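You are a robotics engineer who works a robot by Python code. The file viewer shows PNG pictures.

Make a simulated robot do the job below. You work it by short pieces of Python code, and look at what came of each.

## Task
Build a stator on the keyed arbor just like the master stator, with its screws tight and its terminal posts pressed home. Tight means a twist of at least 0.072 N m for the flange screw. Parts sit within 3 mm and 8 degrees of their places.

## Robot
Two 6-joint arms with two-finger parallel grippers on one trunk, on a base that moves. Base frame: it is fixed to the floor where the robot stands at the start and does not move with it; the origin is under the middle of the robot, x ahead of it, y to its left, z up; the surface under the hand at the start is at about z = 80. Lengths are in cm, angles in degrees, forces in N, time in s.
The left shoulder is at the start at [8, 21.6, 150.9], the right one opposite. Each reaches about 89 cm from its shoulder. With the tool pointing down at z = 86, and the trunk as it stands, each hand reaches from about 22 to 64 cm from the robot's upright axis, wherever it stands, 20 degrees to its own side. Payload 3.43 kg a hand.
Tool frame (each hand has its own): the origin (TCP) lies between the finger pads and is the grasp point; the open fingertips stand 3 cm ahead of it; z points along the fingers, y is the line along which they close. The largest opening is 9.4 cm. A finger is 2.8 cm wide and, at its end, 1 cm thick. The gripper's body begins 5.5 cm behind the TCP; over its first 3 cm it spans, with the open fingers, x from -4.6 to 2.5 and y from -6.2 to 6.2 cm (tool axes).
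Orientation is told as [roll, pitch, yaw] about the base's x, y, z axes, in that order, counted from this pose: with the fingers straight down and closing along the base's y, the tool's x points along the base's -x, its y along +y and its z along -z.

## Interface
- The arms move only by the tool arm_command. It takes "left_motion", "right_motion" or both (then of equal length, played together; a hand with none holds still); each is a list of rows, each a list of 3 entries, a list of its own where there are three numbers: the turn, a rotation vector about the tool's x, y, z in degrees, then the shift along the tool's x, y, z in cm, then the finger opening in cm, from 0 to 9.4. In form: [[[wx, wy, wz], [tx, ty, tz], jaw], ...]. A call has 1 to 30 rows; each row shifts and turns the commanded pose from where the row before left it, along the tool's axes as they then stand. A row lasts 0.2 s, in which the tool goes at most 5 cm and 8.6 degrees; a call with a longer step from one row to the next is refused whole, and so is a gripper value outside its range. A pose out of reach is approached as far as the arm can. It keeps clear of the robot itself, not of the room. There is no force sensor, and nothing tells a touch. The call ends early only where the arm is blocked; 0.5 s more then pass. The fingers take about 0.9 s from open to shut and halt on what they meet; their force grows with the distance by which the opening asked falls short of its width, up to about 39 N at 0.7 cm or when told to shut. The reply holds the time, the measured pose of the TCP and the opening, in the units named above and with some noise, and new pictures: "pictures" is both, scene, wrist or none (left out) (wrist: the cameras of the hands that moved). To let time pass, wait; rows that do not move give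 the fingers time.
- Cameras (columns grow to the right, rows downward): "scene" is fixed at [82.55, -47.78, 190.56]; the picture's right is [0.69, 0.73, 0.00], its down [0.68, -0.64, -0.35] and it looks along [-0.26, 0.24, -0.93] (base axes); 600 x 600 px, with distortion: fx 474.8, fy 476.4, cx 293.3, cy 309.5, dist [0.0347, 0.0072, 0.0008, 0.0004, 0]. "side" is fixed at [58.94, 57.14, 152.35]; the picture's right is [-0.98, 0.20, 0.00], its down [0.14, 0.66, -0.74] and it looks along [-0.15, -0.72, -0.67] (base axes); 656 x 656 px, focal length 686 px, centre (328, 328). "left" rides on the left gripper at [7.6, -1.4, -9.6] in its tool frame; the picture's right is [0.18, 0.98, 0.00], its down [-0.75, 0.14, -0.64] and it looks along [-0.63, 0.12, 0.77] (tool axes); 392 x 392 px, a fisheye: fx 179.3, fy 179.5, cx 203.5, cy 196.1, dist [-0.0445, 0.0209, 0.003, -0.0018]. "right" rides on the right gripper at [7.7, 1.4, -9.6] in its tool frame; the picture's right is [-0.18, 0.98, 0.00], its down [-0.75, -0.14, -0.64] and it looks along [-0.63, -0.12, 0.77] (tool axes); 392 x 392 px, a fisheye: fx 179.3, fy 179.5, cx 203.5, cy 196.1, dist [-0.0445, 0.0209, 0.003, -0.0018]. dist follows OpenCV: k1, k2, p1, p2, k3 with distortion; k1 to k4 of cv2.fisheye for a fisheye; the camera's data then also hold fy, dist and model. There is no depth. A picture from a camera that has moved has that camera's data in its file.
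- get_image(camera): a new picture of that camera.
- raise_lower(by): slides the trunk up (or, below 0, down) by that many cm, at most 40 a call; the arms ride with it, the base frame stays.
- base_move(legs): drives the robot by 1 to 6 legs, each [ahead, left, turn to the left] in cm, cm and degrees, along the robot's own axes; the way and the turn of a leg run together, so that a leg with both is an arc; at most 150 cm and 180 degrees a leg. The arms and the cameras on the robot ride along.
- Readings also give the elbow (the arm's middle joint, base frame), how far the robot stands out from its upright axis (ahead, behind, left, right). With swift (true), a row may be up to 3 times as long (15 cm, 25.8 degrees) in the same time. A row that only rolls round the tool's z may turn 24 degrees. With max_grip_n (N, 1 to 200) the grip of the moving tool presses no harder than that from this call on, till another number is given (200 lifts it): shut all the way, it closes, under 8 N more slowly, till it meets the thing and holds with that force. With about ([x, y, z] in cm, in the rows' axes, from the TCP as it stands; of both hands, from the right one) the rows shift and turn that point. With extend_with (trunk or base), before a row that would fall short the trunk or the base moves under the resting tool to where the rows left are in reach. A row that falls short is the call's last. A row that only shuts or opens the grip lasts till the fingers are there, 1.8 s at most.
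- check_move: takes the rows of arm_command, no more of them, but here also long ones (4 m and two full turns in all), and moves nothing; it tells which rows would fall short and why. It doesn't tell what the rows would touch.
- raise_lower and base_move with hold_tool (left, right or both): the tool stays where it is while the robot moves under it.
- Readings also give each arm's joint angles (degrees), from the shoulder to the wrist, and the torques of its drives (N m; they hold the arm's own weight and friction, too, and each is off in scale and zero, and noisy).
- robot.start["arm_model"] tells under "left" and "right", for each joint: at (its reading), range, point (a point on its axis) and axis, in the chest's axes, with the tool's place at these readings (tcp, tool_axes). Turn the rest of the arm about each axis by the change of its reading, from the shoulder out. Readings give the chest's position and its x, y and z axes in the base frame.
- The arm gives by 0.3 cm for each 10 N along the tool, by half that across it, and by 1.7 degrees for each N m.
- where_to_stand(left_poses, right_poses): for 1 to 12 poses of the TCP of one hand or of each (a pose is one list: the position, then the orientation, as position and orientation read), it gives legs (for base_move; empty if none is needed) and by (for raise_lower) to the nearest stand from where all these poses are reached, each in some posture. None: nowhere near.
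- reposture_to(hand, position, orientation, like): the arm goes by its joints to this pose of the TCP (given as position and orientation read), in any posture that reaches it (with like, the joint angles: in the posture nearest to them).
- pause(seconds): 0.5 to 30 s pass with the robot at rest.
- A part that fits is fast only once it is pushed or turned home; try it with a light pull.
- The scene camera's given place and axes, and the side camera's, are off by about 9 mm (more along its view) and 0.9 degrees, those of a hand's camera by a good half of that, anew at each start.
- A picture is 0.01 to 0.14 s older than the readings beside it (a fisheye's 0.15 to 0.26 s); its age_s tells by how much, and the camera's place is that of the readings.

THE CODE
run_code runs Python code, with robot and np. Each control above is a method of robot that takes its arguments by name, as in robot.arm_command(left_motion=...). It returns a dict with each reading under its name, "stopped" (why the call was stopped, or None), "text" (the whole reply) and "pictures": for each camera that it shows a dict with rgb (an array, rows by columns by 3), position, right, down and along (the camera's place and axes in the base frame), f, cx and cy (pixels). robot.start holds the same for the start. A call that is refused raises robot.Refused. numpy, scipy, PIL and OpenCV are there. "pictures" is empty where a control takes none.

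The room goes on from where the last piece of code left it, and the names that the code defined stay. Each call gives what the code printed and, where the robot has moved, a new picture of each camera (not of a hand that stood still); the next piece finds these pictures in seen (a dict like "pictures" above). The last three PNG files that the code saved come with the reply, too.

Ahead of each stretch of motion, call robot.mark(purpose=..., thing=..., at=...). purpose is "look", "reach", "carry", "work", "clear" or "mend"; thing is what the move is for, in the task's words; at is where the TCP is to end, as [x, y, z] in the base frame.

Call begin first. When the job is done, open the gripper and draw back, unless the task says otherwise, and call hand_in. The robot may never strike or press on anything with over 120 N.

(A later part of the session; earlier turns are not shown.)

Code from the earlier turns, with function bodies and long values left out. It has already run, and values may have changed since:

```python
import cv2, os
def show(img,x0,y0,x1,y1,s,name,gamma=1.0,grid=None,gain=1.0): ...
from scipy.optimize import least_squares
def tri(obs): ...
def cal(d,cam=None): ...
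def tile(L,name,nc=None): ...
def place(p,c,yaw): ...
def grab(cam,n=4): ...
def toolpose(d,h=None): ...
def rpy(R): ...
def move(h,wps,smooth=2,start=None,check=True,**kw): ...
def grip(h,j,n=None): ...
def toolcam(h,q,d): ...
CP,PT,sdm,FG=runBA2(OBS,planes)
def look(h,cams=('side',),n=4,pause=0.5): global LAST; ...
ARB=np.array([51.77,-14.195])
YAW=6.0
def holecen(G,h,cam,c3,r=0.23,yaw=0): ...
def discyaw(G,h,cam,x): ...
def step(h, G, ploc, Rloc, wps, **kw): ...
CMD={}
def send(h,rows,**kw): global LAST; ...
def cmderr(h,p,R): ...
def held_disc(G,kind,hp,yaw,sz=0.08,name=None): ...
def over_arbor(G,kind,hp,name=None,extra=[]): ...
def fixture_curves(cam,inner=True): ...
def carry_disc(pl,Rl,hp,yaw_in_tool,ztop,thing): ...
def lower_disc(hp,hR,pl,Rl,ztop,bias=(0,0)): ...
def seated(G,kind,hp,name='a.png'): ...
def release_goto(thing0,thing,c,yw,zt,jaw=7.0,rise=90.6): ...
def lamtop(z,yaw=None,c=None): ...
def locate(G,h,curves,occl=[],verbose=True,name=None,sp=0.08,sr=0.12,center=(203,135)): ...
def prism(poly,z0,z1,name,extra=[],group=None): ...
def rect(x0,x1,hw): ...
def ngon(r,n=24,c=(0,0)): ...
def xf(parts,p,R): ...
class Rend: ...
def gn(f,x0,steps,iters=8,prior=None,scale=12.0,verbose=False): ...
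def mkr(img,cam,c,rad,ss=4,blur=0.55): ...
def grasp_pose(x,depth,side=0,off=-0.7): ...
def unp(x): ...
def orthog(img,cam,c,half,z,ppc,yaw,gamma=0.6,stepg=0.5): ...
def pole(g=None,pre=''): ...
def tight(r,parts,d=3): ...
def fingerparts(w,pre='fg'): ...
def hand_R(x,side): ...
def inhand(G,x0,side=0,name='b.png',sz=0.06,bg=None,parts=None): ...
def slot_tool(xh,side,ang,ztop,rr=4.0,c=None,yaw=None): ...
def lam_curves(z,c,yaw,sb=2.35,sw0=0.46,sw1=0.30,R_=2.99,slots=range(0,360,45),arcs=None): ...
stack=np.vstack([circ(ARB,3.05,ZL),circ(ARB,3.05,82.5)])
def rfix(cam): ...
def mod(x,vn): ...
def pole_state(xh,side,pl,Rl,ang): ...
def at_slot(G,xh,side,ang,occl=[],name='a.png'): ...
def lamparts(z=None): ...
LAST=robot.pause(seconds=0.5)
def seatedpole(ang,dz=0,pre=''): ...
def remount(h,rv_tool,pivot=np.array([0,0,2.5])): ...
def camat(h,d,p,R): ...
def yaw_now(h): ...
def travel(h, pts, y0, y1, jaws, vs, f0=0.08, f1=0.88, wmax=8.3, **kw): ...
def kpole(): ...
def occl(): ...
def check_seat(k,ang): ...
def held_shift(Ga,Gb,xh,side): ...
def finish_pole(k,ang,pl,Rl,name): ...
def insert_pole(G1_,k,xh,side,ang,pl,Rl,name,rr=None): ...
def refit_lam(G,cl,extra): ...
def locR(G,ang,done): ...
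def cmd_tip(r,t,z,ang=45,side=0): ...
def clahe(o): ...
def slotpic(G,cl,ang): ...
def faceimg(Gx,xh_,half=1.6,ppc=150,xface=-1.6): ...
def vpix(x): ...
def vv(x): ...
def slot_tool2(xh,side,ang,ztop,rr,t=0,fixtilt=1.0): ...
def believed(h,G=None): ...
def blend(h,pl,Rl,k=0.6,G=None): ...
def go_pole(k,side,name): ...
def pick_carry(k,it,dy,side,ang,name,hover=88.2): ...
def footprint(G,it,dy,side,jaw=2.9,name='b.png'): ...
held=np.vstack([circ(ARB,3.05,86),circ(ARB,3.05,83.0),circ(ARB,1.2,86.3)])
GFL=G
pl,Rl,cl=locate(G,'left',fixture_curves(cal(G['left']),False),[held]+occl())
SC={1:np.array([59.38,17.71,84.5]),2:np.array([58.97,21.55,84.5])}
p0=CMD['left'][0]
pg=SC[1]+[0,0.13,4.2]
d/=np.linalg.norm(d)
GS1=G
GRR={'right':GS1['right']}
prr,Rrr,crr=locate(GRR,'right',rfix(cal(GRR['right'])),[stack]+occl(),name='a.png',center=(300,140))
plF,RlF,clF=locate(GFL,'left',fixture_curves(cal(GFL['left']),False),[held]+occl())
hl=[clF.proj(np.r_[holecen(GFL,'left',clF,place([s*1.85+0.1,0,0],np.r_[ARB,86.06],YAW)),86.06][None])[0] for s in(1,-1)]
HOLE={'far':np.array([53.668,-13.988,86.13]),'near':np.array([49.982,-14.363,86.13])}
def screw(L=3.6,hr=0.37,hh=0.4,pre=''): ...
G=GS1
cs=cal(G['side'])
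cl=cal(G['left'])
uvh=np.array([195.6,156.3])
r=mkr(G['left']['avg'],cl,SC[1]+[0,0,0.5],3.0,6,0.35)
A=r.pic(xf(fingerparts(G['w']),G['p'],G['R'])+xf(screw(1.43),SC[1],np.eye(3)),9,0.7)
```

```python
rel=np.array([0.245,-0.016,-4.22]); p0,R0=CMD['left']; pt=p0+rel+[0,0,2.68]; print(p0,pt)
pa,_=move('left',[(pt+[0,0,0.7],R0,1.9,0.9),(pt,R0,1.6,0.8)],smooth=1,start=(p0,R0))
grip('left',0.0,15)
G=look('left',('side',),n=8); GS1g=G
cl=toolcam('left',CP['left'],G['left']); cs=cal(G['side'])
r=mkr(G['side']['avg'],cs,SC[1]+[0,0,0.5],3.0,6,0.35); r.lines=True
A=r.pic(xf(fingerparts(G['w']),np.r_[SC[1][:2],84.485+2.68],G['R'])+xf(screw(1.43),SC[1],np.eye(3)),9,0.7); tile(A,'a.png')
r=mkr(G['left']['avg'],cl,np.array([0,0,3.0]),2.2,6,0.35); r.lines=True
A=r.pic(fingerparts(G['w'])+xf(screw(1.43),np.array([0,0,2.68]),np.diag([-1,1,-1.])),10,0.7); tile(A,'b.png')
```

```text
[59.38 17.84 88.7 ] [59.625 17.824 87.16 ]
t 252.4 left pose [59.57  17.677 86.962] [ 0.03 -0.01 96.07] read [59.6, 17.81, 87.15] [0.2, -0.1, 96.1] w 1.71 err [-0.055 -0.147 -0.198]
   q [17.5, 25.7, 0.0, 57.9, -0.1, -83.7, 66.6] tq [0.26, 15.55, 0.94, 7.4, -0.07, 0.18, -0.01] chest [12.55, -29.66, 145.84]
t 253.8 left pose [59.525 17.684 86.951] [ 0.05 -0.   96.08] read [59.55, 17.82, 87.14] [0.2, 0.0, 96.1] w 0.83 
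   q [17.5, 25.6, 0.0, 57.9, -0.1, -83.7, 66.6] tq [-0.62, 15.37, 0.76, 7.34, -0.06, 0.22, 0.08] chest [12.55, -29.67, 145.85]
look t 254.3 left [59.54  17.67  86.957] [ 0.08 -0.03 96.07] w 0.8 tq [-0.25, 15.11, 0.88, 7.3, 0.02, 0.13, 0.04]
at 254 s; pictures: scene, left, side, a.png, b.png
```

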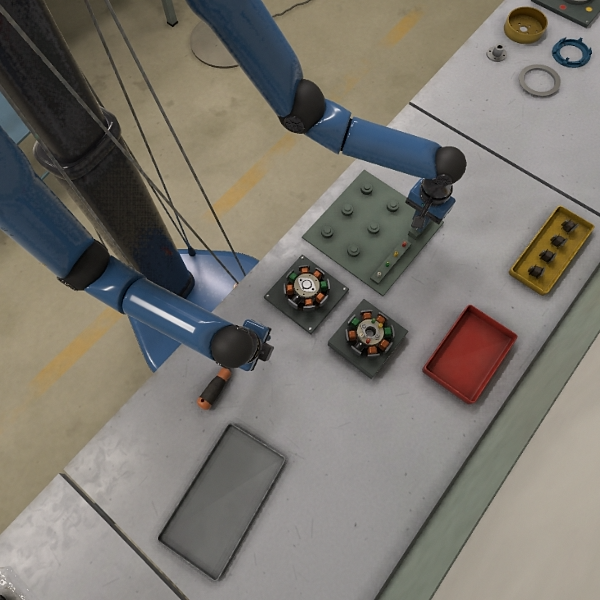

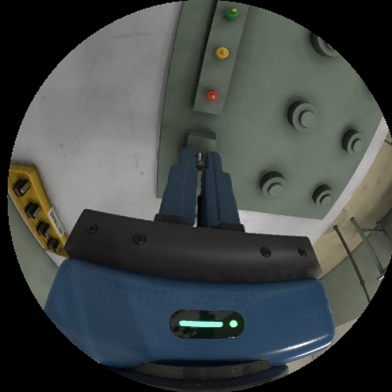

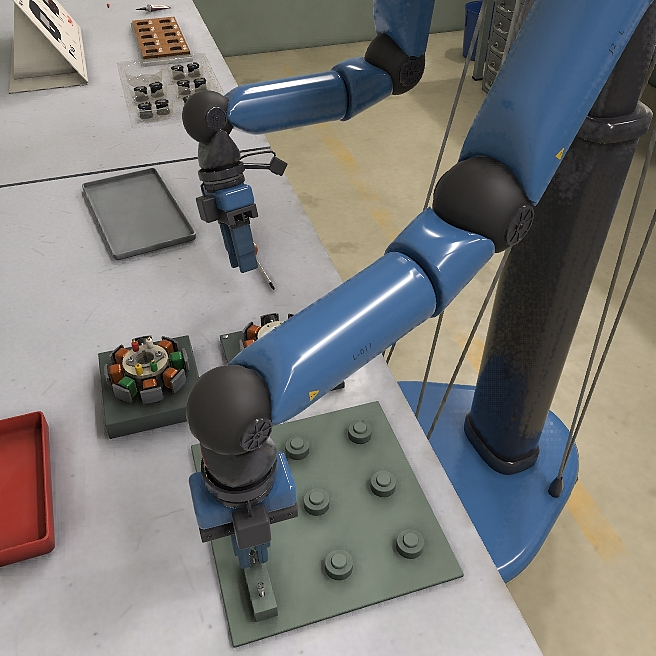

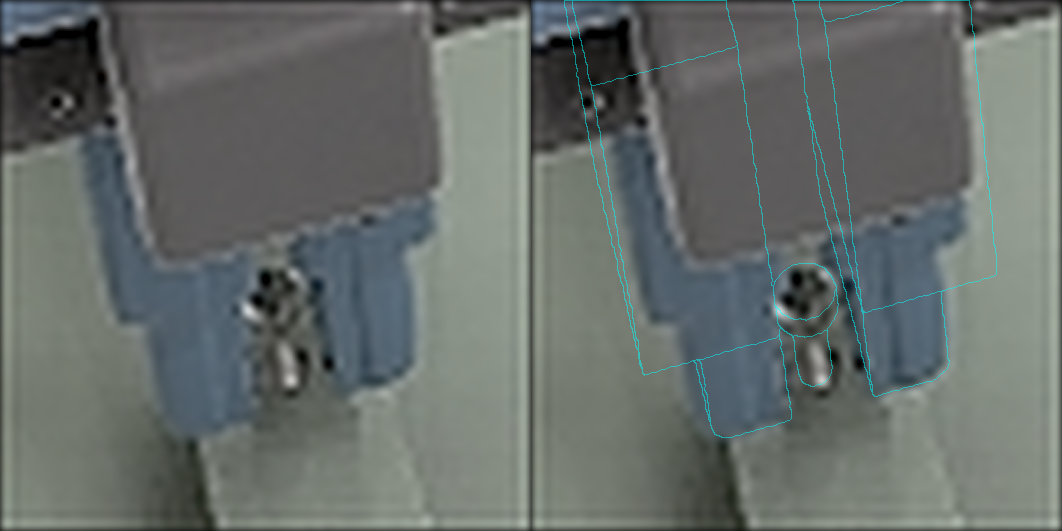

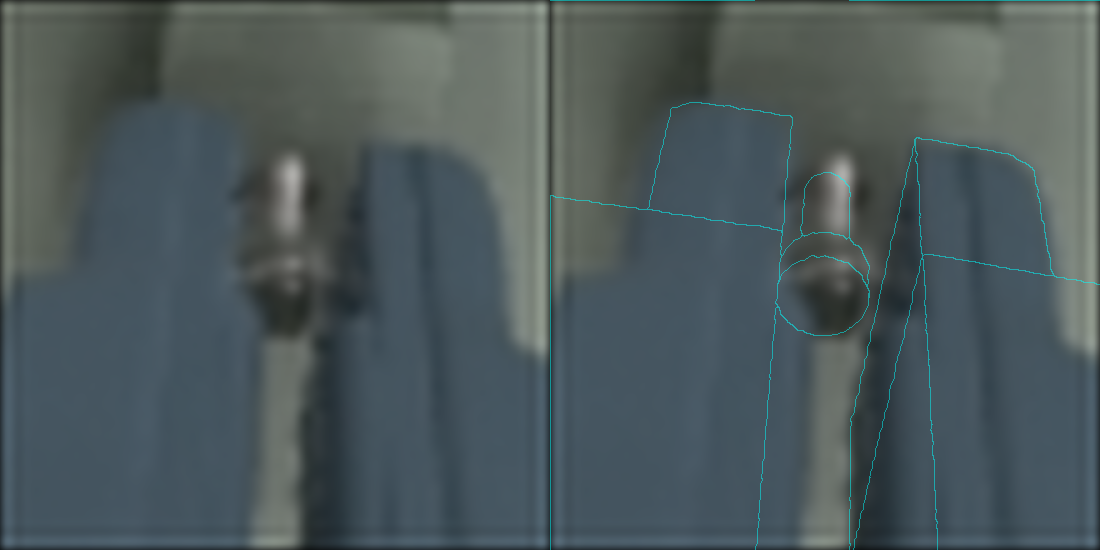

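```python
G=look('left',('side','right'),n=16,pause=0)
show(G['left']['avg'],180,140,220,185,22,'a.png',0.8,gain=1.8,grid=5); show(G['side']['avg'],235,540,272,575,24,'b.png',0.8,gain=1.2,grid=5)
print(LAST['text'])
```

```text
look t 254.3 left [59.54  17.67  86.957] [ 0.08 -0.03 96.07] w 0.8 tq [-0.25, 15.11, 0.88, 7.3, 0.02, 0.13, 0.04]
time: 254.3
left_position: [59.57, 17.81, 87.14]
left_orientation: [0.2, -0.1, 96.1]
left_width: 0.8
left_joint angles: [17.5, 25.7, 0.0, 57.9, -0.1, -83.7, 66.6]
left_joint torques: [-0.25, 15.11, 0.88, 7.3, 0.02, 0.13, 0.04]
left_elbow: [32.23, 2.41, 114.74]
right_position: [54.85, -32.56, 87.9]
right_orientation: [19.9, -0.2, 20.0]
right_width: 2.67
right_joint angles: [-5.0, -2.4, 0.0, 95.1, 19.9, -93.5, -2.0]
right_joint torques: [-0.27, 9.3, -0.24, 6.8, 0.07, -0.03, 0.29]
right_elbow: [26.76, -48.29, 109.46]
trunk travel left (down, up): [-79.0, 5.0]
robot x, y, heading: [12.3, -30.1, 12.0]
stands out: [60.9, 38.6, 41.4, 37.3]
chest position: [12.55, -29.67, 145.84]
chest axes: [[0.9782, 0.2078, -0.0001], [-0.2078, 0.9782, 0.0], [0.0001, 0.0, 1.0]]
at 254 s; pictures: a.png, b.png
```

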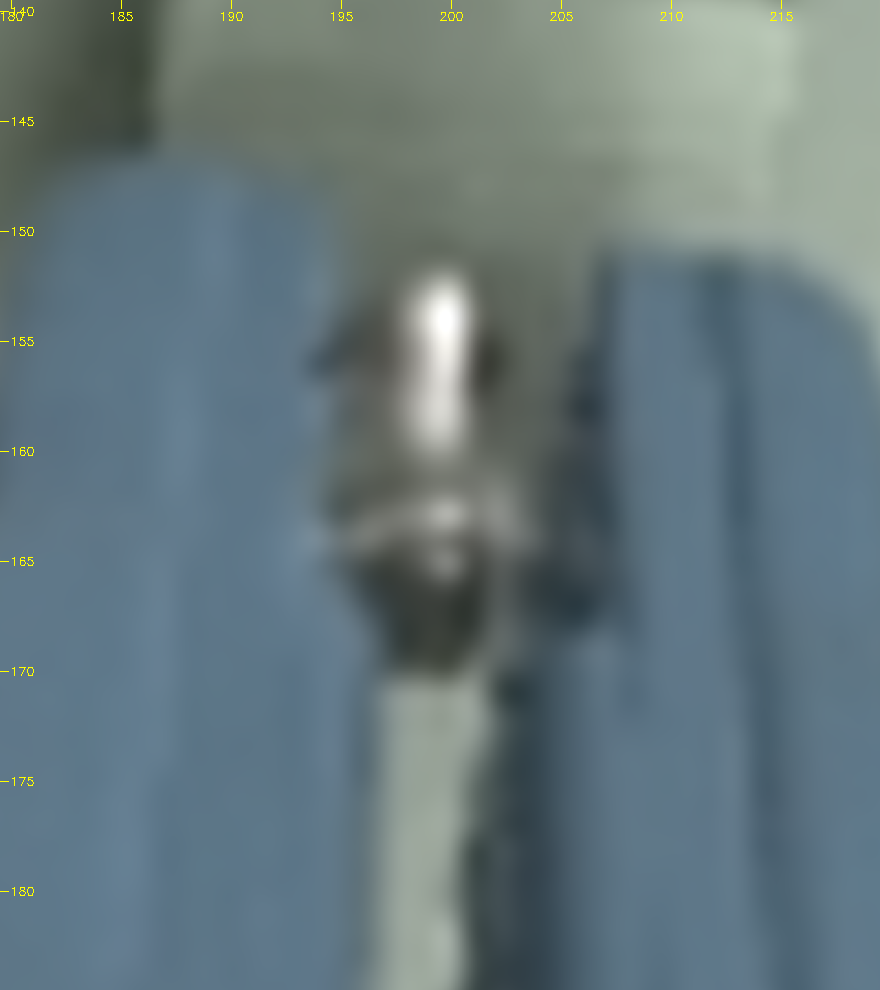

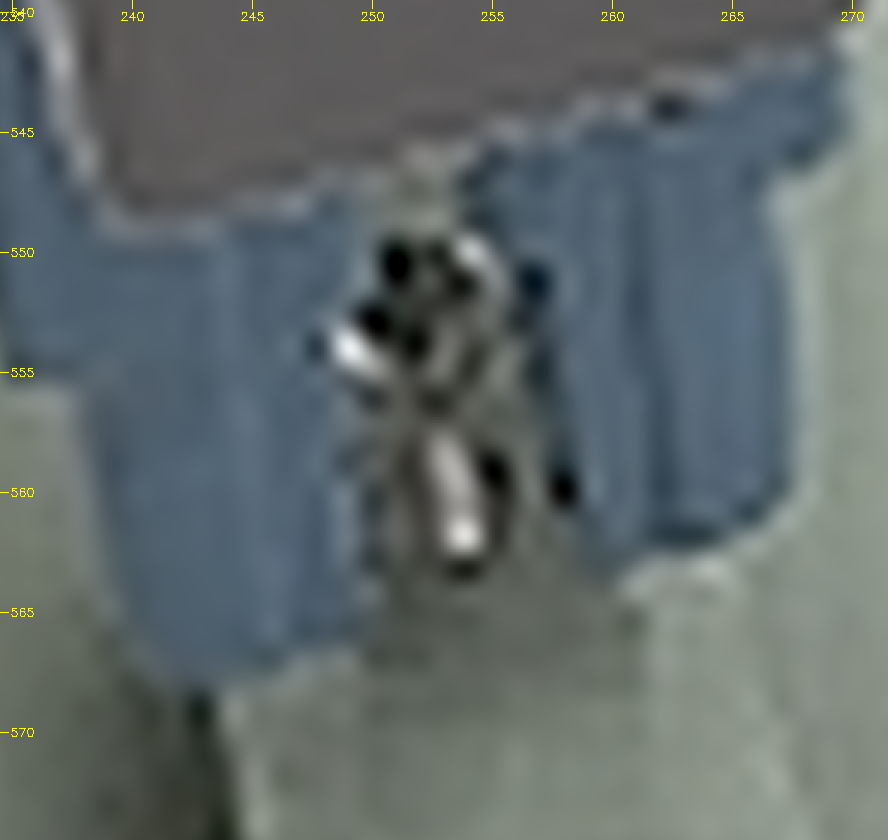

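```python
def carry_screw(hole,y1=155,dp=(-0.08,-0.1,0)):
    p0,R0=CMD['left']; pt=np.r_[HOLE[hole][:2],86.13+0.45+3.96+2.68]+dp; d=pt-p0; d[2]=0; d/=np.linalg.norm(d)
    robot.mark(purpose='carry',thing='flange screw',at=np.r_[HOLE[hole][:2],89.4].tolist())
    travel('left',[p0+[0,0,2.9],np.r_[(p0+2.5*d)[:2],92.6],np.r_[(pt-5*d)[:2],94.3],pt+[0,0,0.6],pt],yaw_now('left'),y1,[0]*5,[1.1,2.8,4.0,2.4,0.7])
    return look('left',('side','right'),n=10)
def rotcrop(img,cam,c,half,s,gamma=0.7,gain=1.0,curves=[]):
    # crop turned so that world z points up
    uv=cam.proj(np.array(c,float)); up=cam.proj(np.array(c,float)+[0,0,0.5])-uv; k=np.linalg.norm(cam.proj(np.array(c)+cam.R[:,0]*0.5)-uv)*2; up/=np.linalg.norm(up); rt=np.array([-up[1],up[0]])
    n=int(2*half*s); M=np.array([rt,-up])*s/k; M=np.c_[M,n/2-M@uv]
    o=cv2.warpAffine(np.clip(img*gain/255,0,1).astype(np.float32)**gamma,M,(n,n),flags=cv2.INTER_LANCZOS4); o=np.ascontiguousarray((np.clip(o,0,1)*255).astype(np.uint8))
    for cv in curves:
        q=cam.proj(cv)@M[:,:2].T+M[:,2]
        for a in q: cv2.circle(o,(int(round(a[0])),int(round(a[1]))),1,(0,255,255),-1)
    return o
G=carry_screw('far'); GH=G
show(G['left']['avg'],165,115,235,185,13,'a.png',0.8,gain=1.3,grid=5)
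tile([rotcrop(G['right']['avg'],crr,HOLE['far']+[0,0,2],3.2,90),rotcrop(G['side']['avg'],cal(G['side']),HOLE['far']+[0,0,2],3.2,90)],'b.png',2)
```

```text
t 258.0 left pose [ 53.531 -14.087  93.193] [  0.3   -0.19 154.68] read [53.42, -14.06, 93.03] [0.4, -0.3, 154.8] w 0.8 err [-0.057  0.001 -0.027]
   q [-22.7, 4.7, 0.0, 98.5, 0.2, -103.5, 165.5] tq [0.05, 10.03, 0.75, 7.5, -0.01, 0.22, -0.03] chest [12.55, -29.65, 145.84]
look t 258.5 left [ 53.553 -14.093  93.192] [  0.32  -0.18 154.63] w 0.8 tq [0.01, 9.73, 0.82, 8.04, -0.1, 0.1, 0.02]
at 258 s; pictures: scene, left, side, a.png, b.png
```

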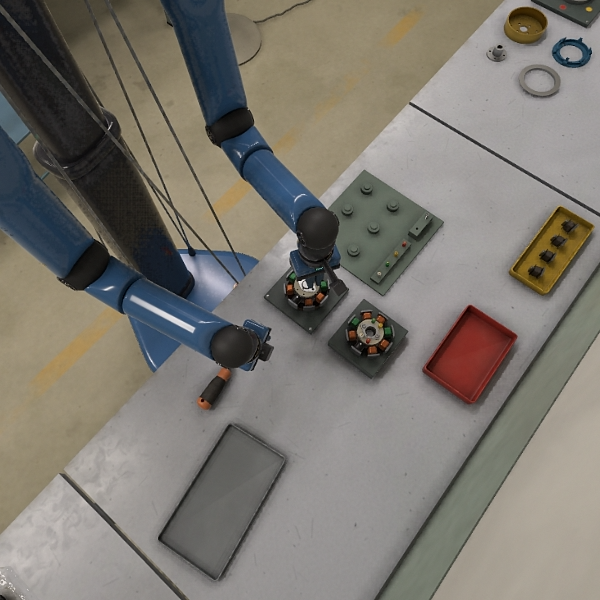

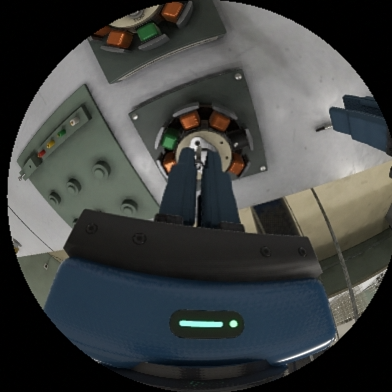

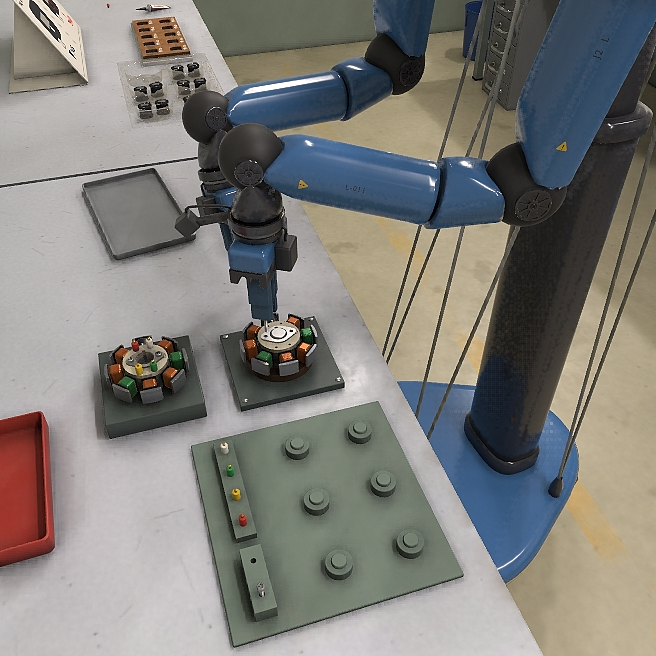

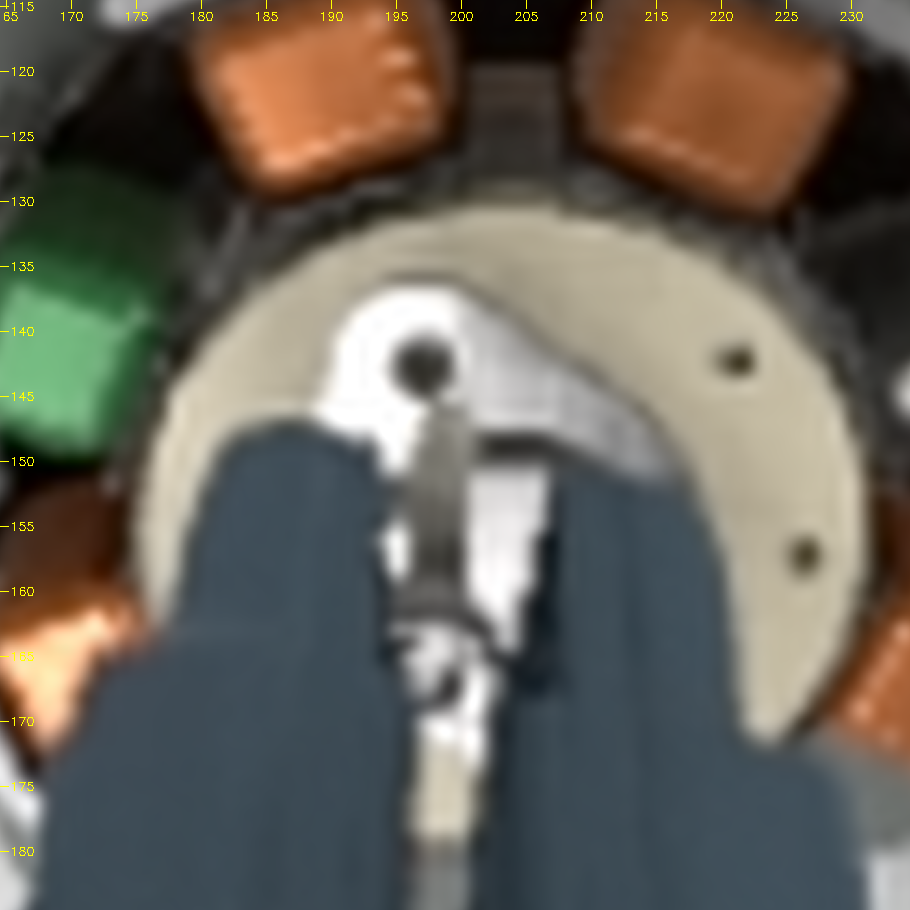

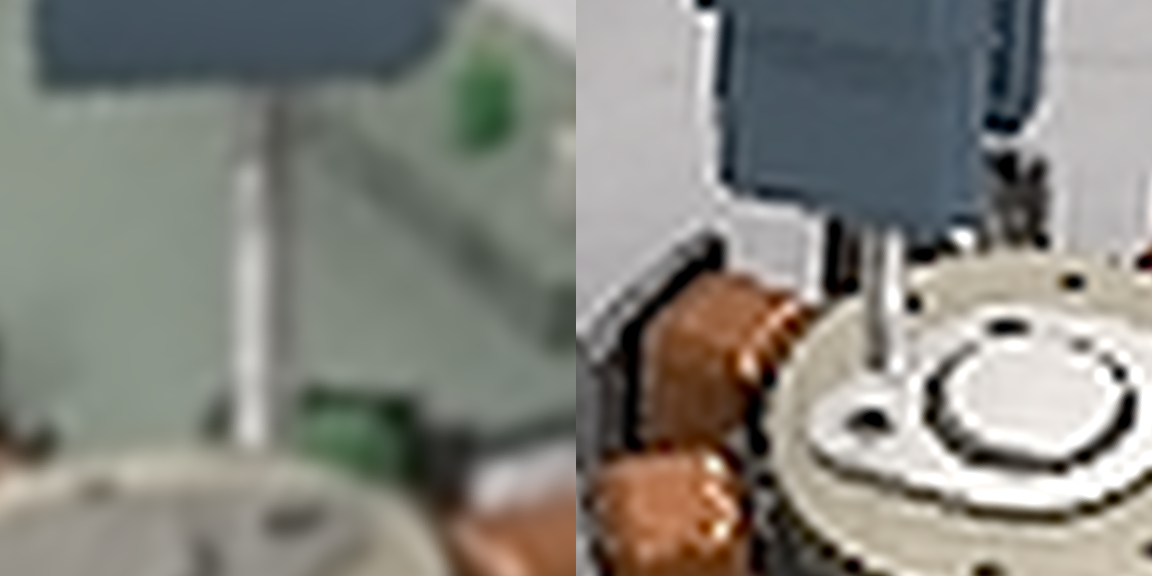

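```python
G=look('left',('side','right'),n=16,pause=0); G['side']=grab('side',12); GH=G
pl,Rl,cl=locate(G,'left',fixture_curves(cal(G['left']),False),[held]+occl()); cmderr('left',pl,Rl)
cs=cal(G['side']); c0=HOLE['far']+[0,0,1.6]
A=G['right']['avg']; B=GS1['right']['avg']; m=np.s_[100:200,270:320]; k=A[m].mean((0,1))/B[m].mean((0,1)); Df=np.abs(A-B*k).mean(2)
print(k,crr.proj(HOLE['far']),cs.proj(HOLE['far']),cl.proj(HOLE['far']),holecen(G,'left',cl,HOLE['far']))
tile([show(A,315,155,365,195,14,None,0.7,grid=5),show(np.repeat(Df[...,None],3,2)*4,315,155,365,195,14,None,1,grid=5)],'a.png',2)
show(G['side']['avg'],252,310,282,345,24,'b.png',0.8,grid=5)
show(G['left']['avg'],187,135,212,175,24,'c.png',1.0,grid=5)
```

```text
look t 258.5 left [ 53.553 -14.093  93.192] [  0.32  -0.18 154.63] w 0.8 tq [0.01, 9.73, 0.82, 8.04, -0.1, 0.1, 0.02]
locate [-0.128  0.008 -0.082  0.033 -0.016  0.11 ] n 41 of 41 med 0.06
   actual-cmd [-0.163  0.003 -0.109] [-0.18  0.28 -0.26]
[0.985 0.987 0.989] [325.363 168.801] [264.818 335.501] [196.777 142.54 ] [ 53.636 -13.993]
at 258 s; pictures: a.png, b.png, c.png
```

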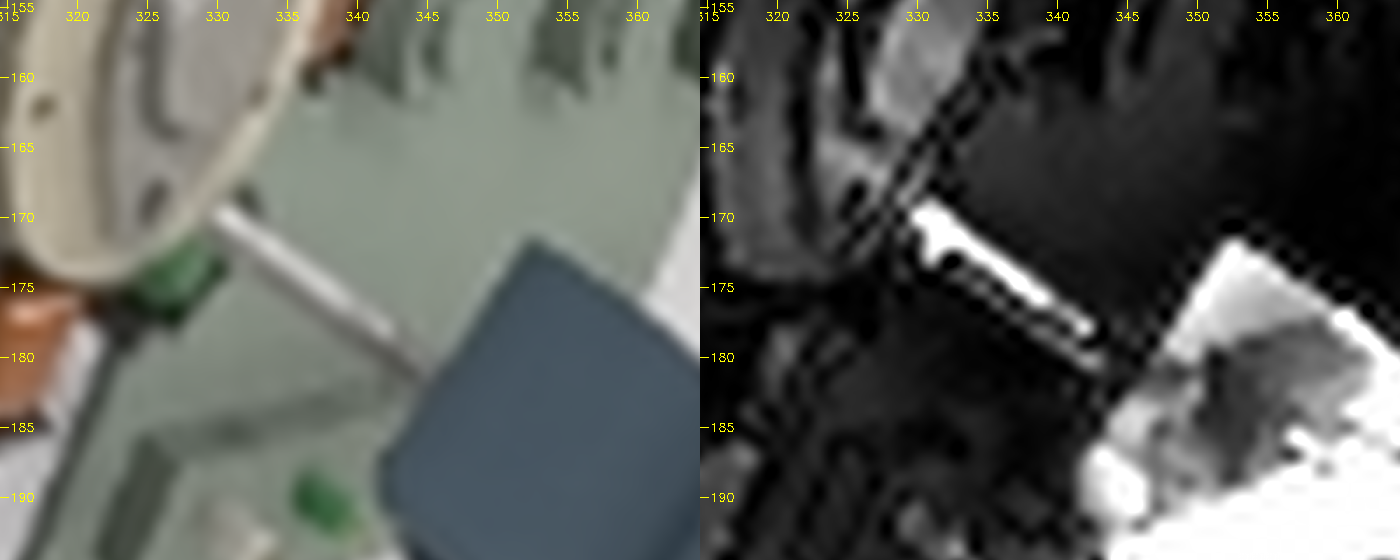

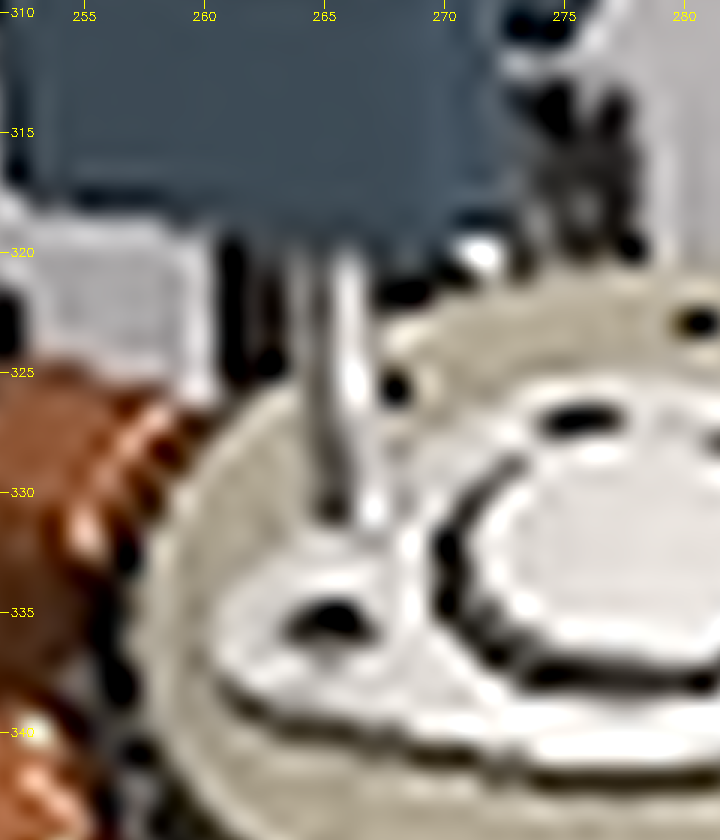

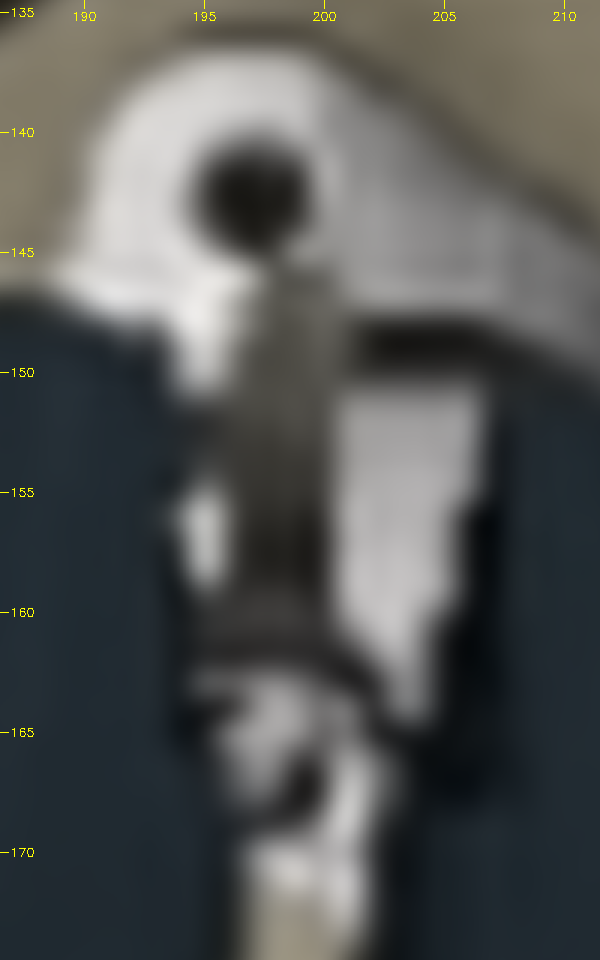

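```python
def fitline(obs,H,x0=None):
    # obs: (cam, hole uv, [points on the axis], tip uv or None, weight)
    def f(x):
        tip=H+x[:3]; d=np.array([x[3],x[4],1.0]); r=[]
        for cam,huv,pts,tuv,w in obs:
            off=np.array(huv)-cam.proj(H); L=cam.proj(tip+np.linspace(-.3,4.3,47)[:,None]*d)+off
            for q in pts:
                i=np.clip(np.argmin(np.linalg.norm(L-q,axis=1)),1,45); t=L[i+1]-L[i-1]; t/=np.linalg.norm(t); r.append(w*((q-L[i])@[-t[1],t[0]]))
            if tuv is not None: r+=list(w*0.6*(cam.proj(tip)+off-tuv))
        return np.array(r)
    res=least_squares(f,np.zeros(5) if x0 is None else x0); x=res.x
    print('tip rel hole',x[:3].round(3),'lean deg',np.degrees(x[3:]).round(2),'res',res.fun.round(2)); return x
obs=[(cl,(197.1,142.6),[(198.9,147),(198.45,150),(198.15,157),(198.0,165.8)],(198.8,147.0),1.0),
     (cs,(265.2,335.9),[(265.15,321),(266.0,330)],(266.1,330.9),0.8),
     (crr,(325.4,168.8),[(330.6,170.6),(342.6,179.2)],None,0.8)]
xs=fitline(obs,HOLE['far']); hl=np.r_[holecen(G,'left',cl,HOLE['far']),86.13]
tipw=hl+xs[:3]; d=np.array([xs[3],xs[4],1]); print('tip in tool',Rl.T@(tipw-pl),'dir',Rl.T@d,'head',Rl.T@(tipw+3.96*d-pl)); print(pl,rpy(Rl),CMD['left'][0],rpy(CMD['left'][1]))
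```

```text
tip rel hole [-0.199 -0.128  0.762] lean deg [-0.24  0.28] res [-0.16  0.15  0.13 -0.1  -0.04  0.08 -0.22 -0.07  0.03  0.08 -0.24 -0.16]
tip in tool [ 0.045 -0.003  6.218] dir [-0.009  0.002 -1.   ] head [0.009 0.005 2.258]
[ 53.425 -14.085  93.111] [  0.279  -0.181 154.743] [ 53.588 -14.088  93.22 ] [  0.   0. 155.]
at 258 s; pictures: none, as the robot has not moved
```

```python
p0,R0=CMD['left']; pt=p0+[0.19,0.125,-0.55]
move('left',[(pt,R0,0,0.3)],smooth=1,start=(p0,R0))
G=look('left',('side','right'),n=16); G['side']=grab('side',12); GH2=G
pl2,Rl2,cl2=locate(G,'left',fixture_curves(cal(G['left']),False),[held]+occl()); cmderr('left',pl2,Rl2)
TIP=Rl.T@(tipw-pl); print('tip rel hole by locate',pl2+Rl2@TIP-hl)
show(G['right']['avg'],315,155,355,190,20,'a.png',0.7,grid=5)
show(G['side']['avg'],252,310,282,345,24,'b.png',0.8,grid=5)
show(G['left']['avg'],187,135,212,175,24,'c.png',1.0,grid=5); print(cl2.proj(hl))
```

```text
t 259.3 left pose [ 53.555 -13.974  92.566] [  0.34  -0.2  154.7 ] read [53.61, -13.78, 92.59] [0.2, -0.3, 154.7] w 0.8 err [-0.223 -0.011 -0.104]
   q [-22.4, 4.8, 0.0, 97.4, 0.2, -102.5, 165.2] tq [0.47, 10.19, 0.74, 7.66, -0.08, 0.18, -0.01] chest [12.56, -29.67, 145.84]
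look t 259.8 left [ 53.572 -13.966  92.581] [  0.33  -0.17 154.71] w 0.8 tq [-0.08, 9.33, 0.85, 7.9, -0.07, 0.13, 0.01]
locate [-0.011  0.042  0.017  0.059 -0.014  0.079] n 41 of 41 med 0.1
   actual-cmd [-0.217  0.04  -0.072] [-0.17  0.27 -0.21]
tip rel hole by locate [-0.062  0.035  0.249]
[198.765 145.677]
at 260 s; pictures: scene, left, side, a.png, b.png, c.png
```

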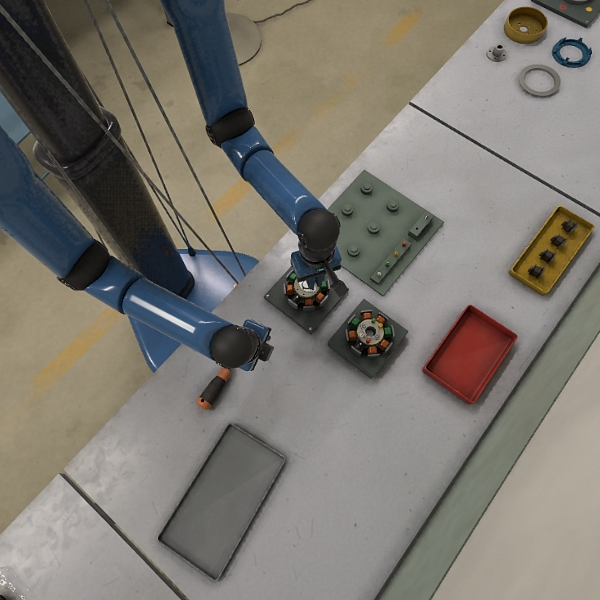

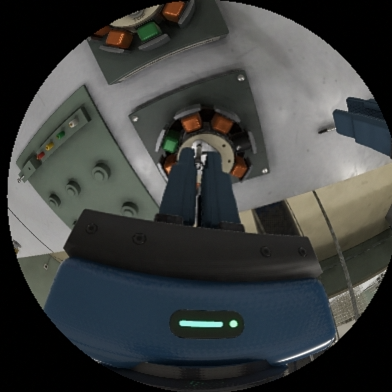

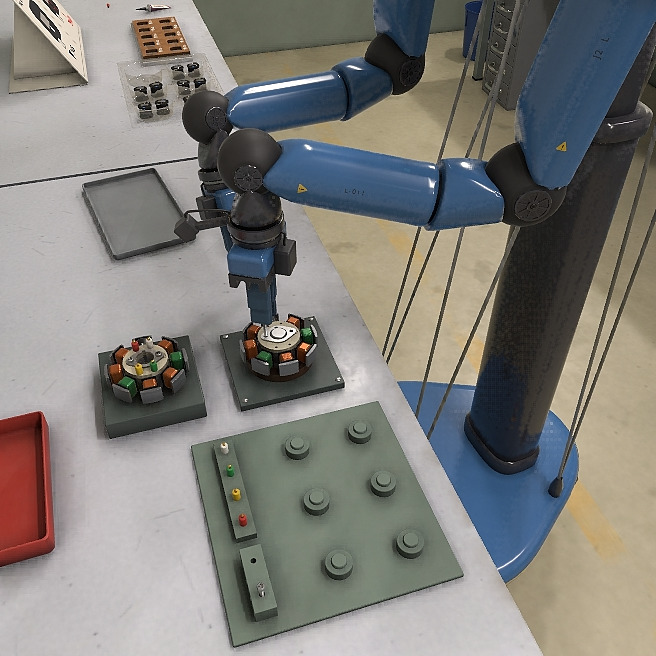

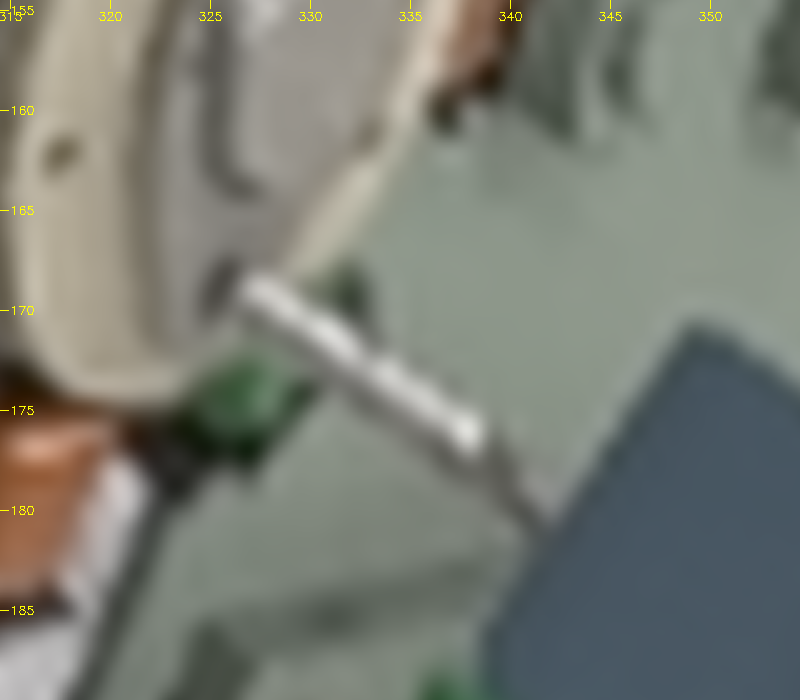

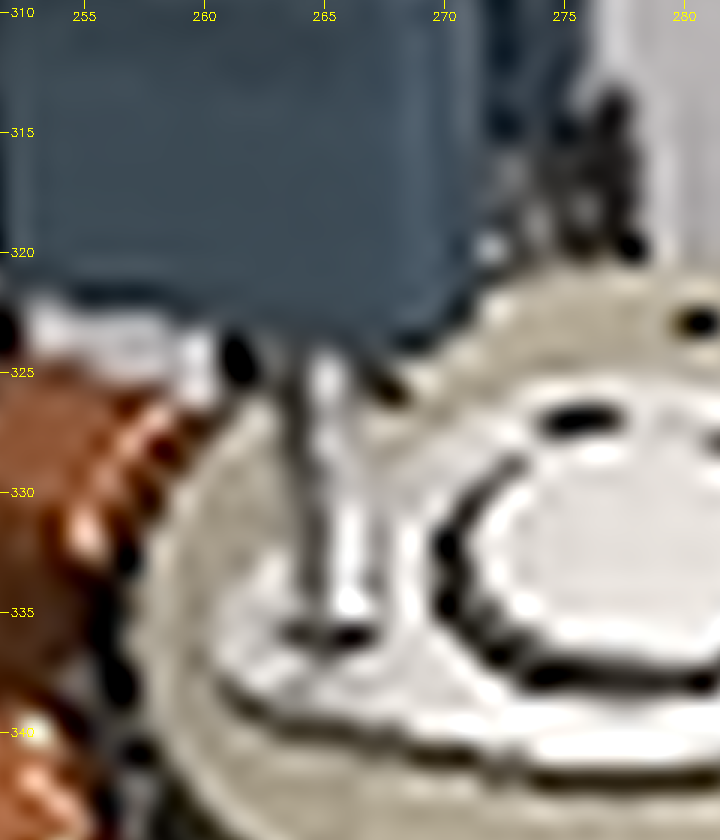

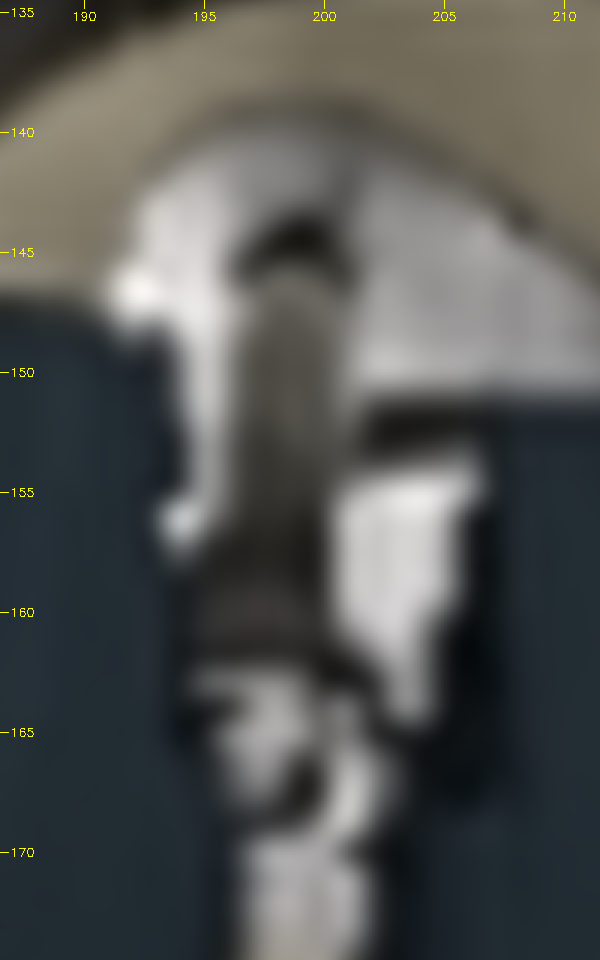

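```python
p0,R0=CMD['left']; dxy=np.array([0.078,-0.048,0])
move('left',[(p0+dxy+[0,0,-0.03],R0,0,0.06),(p0+dxy+[0,0,-0.58],R0,0,0.2)],smooth=0,start=(p0,R0))
G=look('left',('side','right'),n=10); GH3=G
pl3,Rl3,cl3=locate(G,'left',fixture_curves(cal(G['left']),False),[held]+occl()); cmderr('left',pl3,Rl3)
print('tip rel hole by locate',pl3+Rl3@TIP-hl)
def three(G,hole,name='a.png'):
    H=HOLE[hole]; u=crr.proj(H); v=cal(G['side']).proj(H)
    tile([show(G['right']['avg'],u[0]-12,u[1]-16,u[0]+23,u[1]+19,14,None,0.7,grid=5),show(G['side']['avg'],v[0]-17,v[1]-24,v[0]+18,v[1]+11,14,None,0.8,grid=5),show(G['left']['avg'],182,140,217,175,14,None,0.9,grid=5)],name,3)
three(G,'far')
```

```text
t 261.1 left pose [ 53.863 -13.986  92.014] [  0.37  -0.33 154.75] read [53.7, -13.94, 91.97] [0.2, -0.3, 154.7] w 0.8 err [ 0.007  0.025 -0.076]
   q [-22.5, 5.0, 0.0, 96.0, 0.2, -101.4, 165.3] tq [0.01, 9.78, 0.68, 8.05, -0.08, 0.13, 0.02] chest [12.56, -29.67, 145.84]
look t 261.6 left [ 53.856 -13.986  92.031] [  0.37  -0.31 154.74] w 0.8 tq [0.18, 9.61, 0.74, 8.12, -0.11, 0.16, 0.03]
locate [-0.092  0.003 -0.046  0.037 -0.064  0.044] n 40 of 40 med 0.09
   actual-cmd [-0.091  0.028 -0.105] [-0.16  0.37 -0.21]
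tip rel hole by locate [ 0.131 -0.024 -0.363]
at 262 s; pictures: scene, left, side, a.png
```

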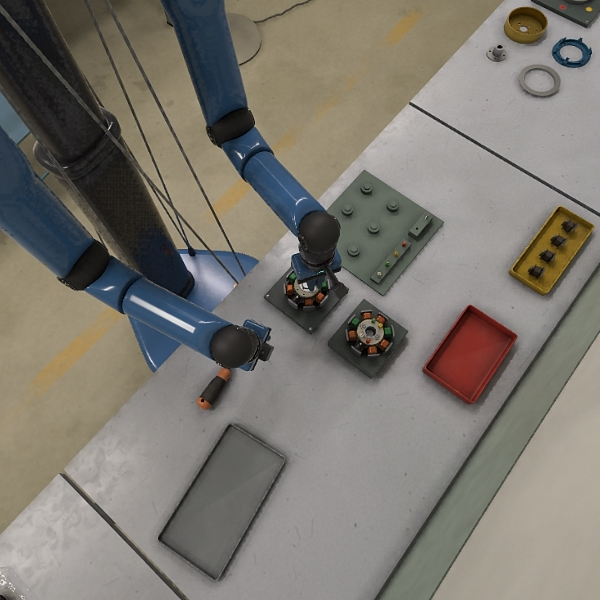

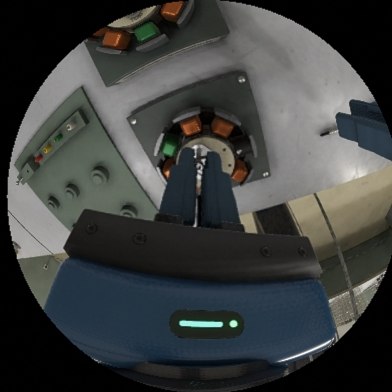

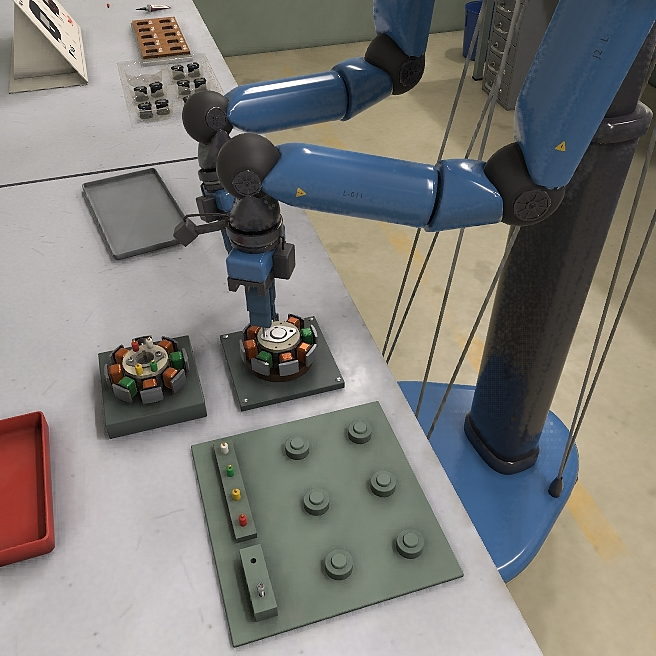

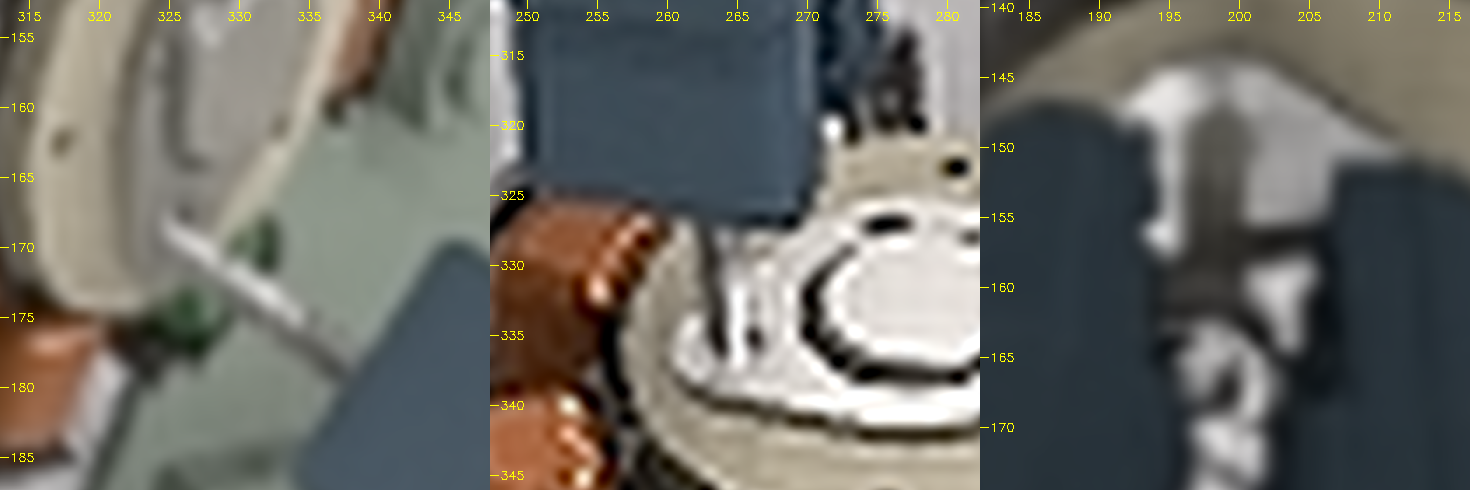

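```python
def snap(hole,n=8,name='a.png'):
    G=look('left',('side','right'),n=n)
    pl,Rl,cl=locate(G,'left',fixture_curves(cal(G['left']),False),[held]+occl()); cmderr('left',pl,Rl)
    print('fingertip centre rel hole',(pl+Rl@[0,0,3]-HOLE[hole]).round(3))
    if name: three(G,hole,name)
    return G,pl,Rl,cl
p0,R0=CMD['left']
move('left',[(p0+[-0.06,0,-0.3],R0,0,0.3),(p0+[-0.06,0,-2.05],R0,0,0.3)],smooth=0,start=(p0,R0),max_grip_n=6)
G,pl,Rl,cl=snap('far')
```

```text
t 263.5 left pose [ 53.697 -14.109  90.008] [  0.29  -0.23 154.66] read [53.73, -14.06, 89.97] [0.2, -0.3, 154.7] w 0.8 err [-0.099 -0.098 -0.032]
   q [-22.6, 4.7, 0.0, 92.7, 0.2, -97.8, 165.4] tq [-0.35, 9.2, 0.64, 8.09, -0.1, 0.17, 0.07] chest [12.56, -29.67, 145.84]
look t 264.0 left [ 53.702 -14.109  90.024] [  0.28  -0.2  154.65] w 0.8 tq [0.02, 9.47, 0.68, 8.03, -0.07, 0.1, 0.03]
locate [-0.053  0.065 -0.042  0.028 -0.027  0.071] n 40 of 40 med 0.07
   actual-cmd [-0.147 -0.033 -0.058] [-0.14  0.27 -0.28]
fingertip centre rel hole [-0.033 -0.063  0.852]
at 264 s; pictures: scene, left, side, a.png
```

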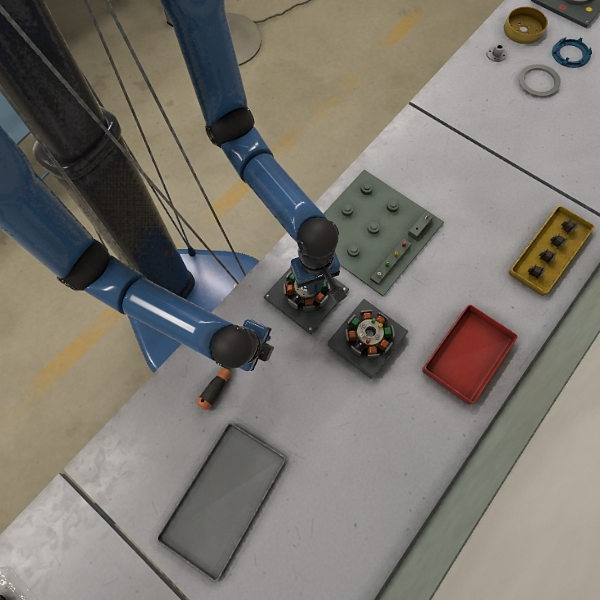

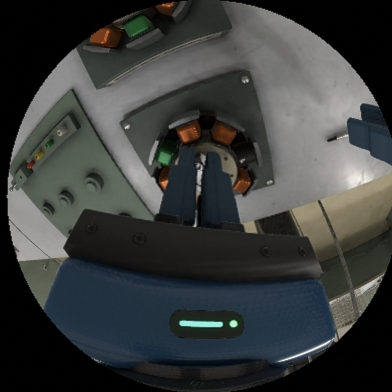

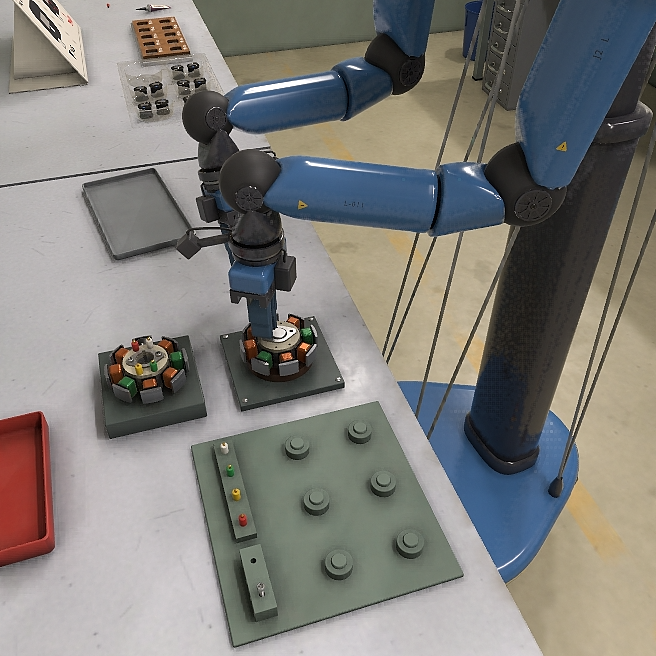

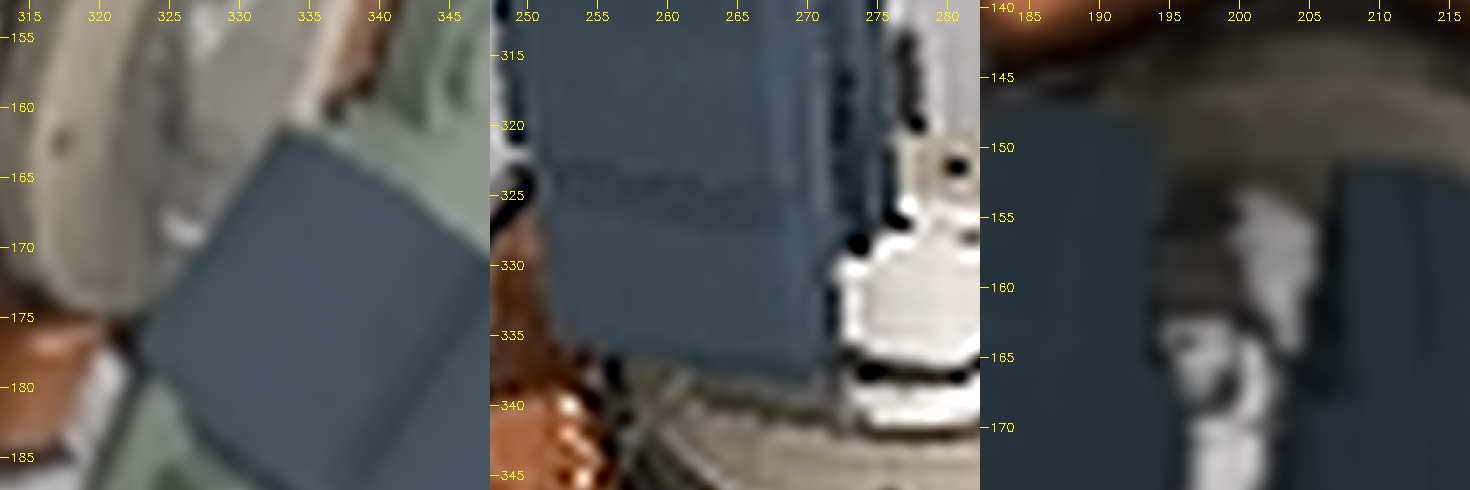

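```python
Gprev=G; p0,R0=CMD['left']
move('left',[(p0+[0.02,0.04,-0.6],R0,0,0.15)],smooth=0,start=(p0,R0))
G,pl,Rl,cl=snap('far')
def tqavg(h='left',n=1):
    return np.array(LAST[h+'_joint torques'])
r=robot.get_image(camera='left'); print(r.keys()); print(r['text'])
```

```text
t 265.5 left pose [ 53.693 -14.007  89.359] [  0.34  -0.23 154.67] read [53.68, -14.03, 89.35] [0.2, -0.3, 154.7] w 0.81 err [-0.123 -0.036 -0.081]
   q [-22.5, 4.7, 0.0, 91.7, 0.2, -96.8, 165.2] tq [0.03, 11.24, 0.88, 9.48, -0.31, 0.42, 0.03] chest [12.56, -29.67, 145.84]
look t 266.0 left [ 53.697 -14.016  89.337] [  0.32  -0.21 154.67] w 0.81 tq [0.28, 10.89, 0.81, 8.72, -0.28, 0.35, 0.04]
locate [-0.074  0.03   0.025  0.027 -0.03   0.105] n 39 of 39 med 0.1
   actual-cmd [-0.193 -0.014 -0.078] [-0.17  0.3  -0.23]
fingertip centre rel hole [-0.061 -0.006  0.232]
dict_keys(['stopped', 'text', 'taken', 'pictures'])
taken
at 266 s; pictures: scene, left, side, a.png
```

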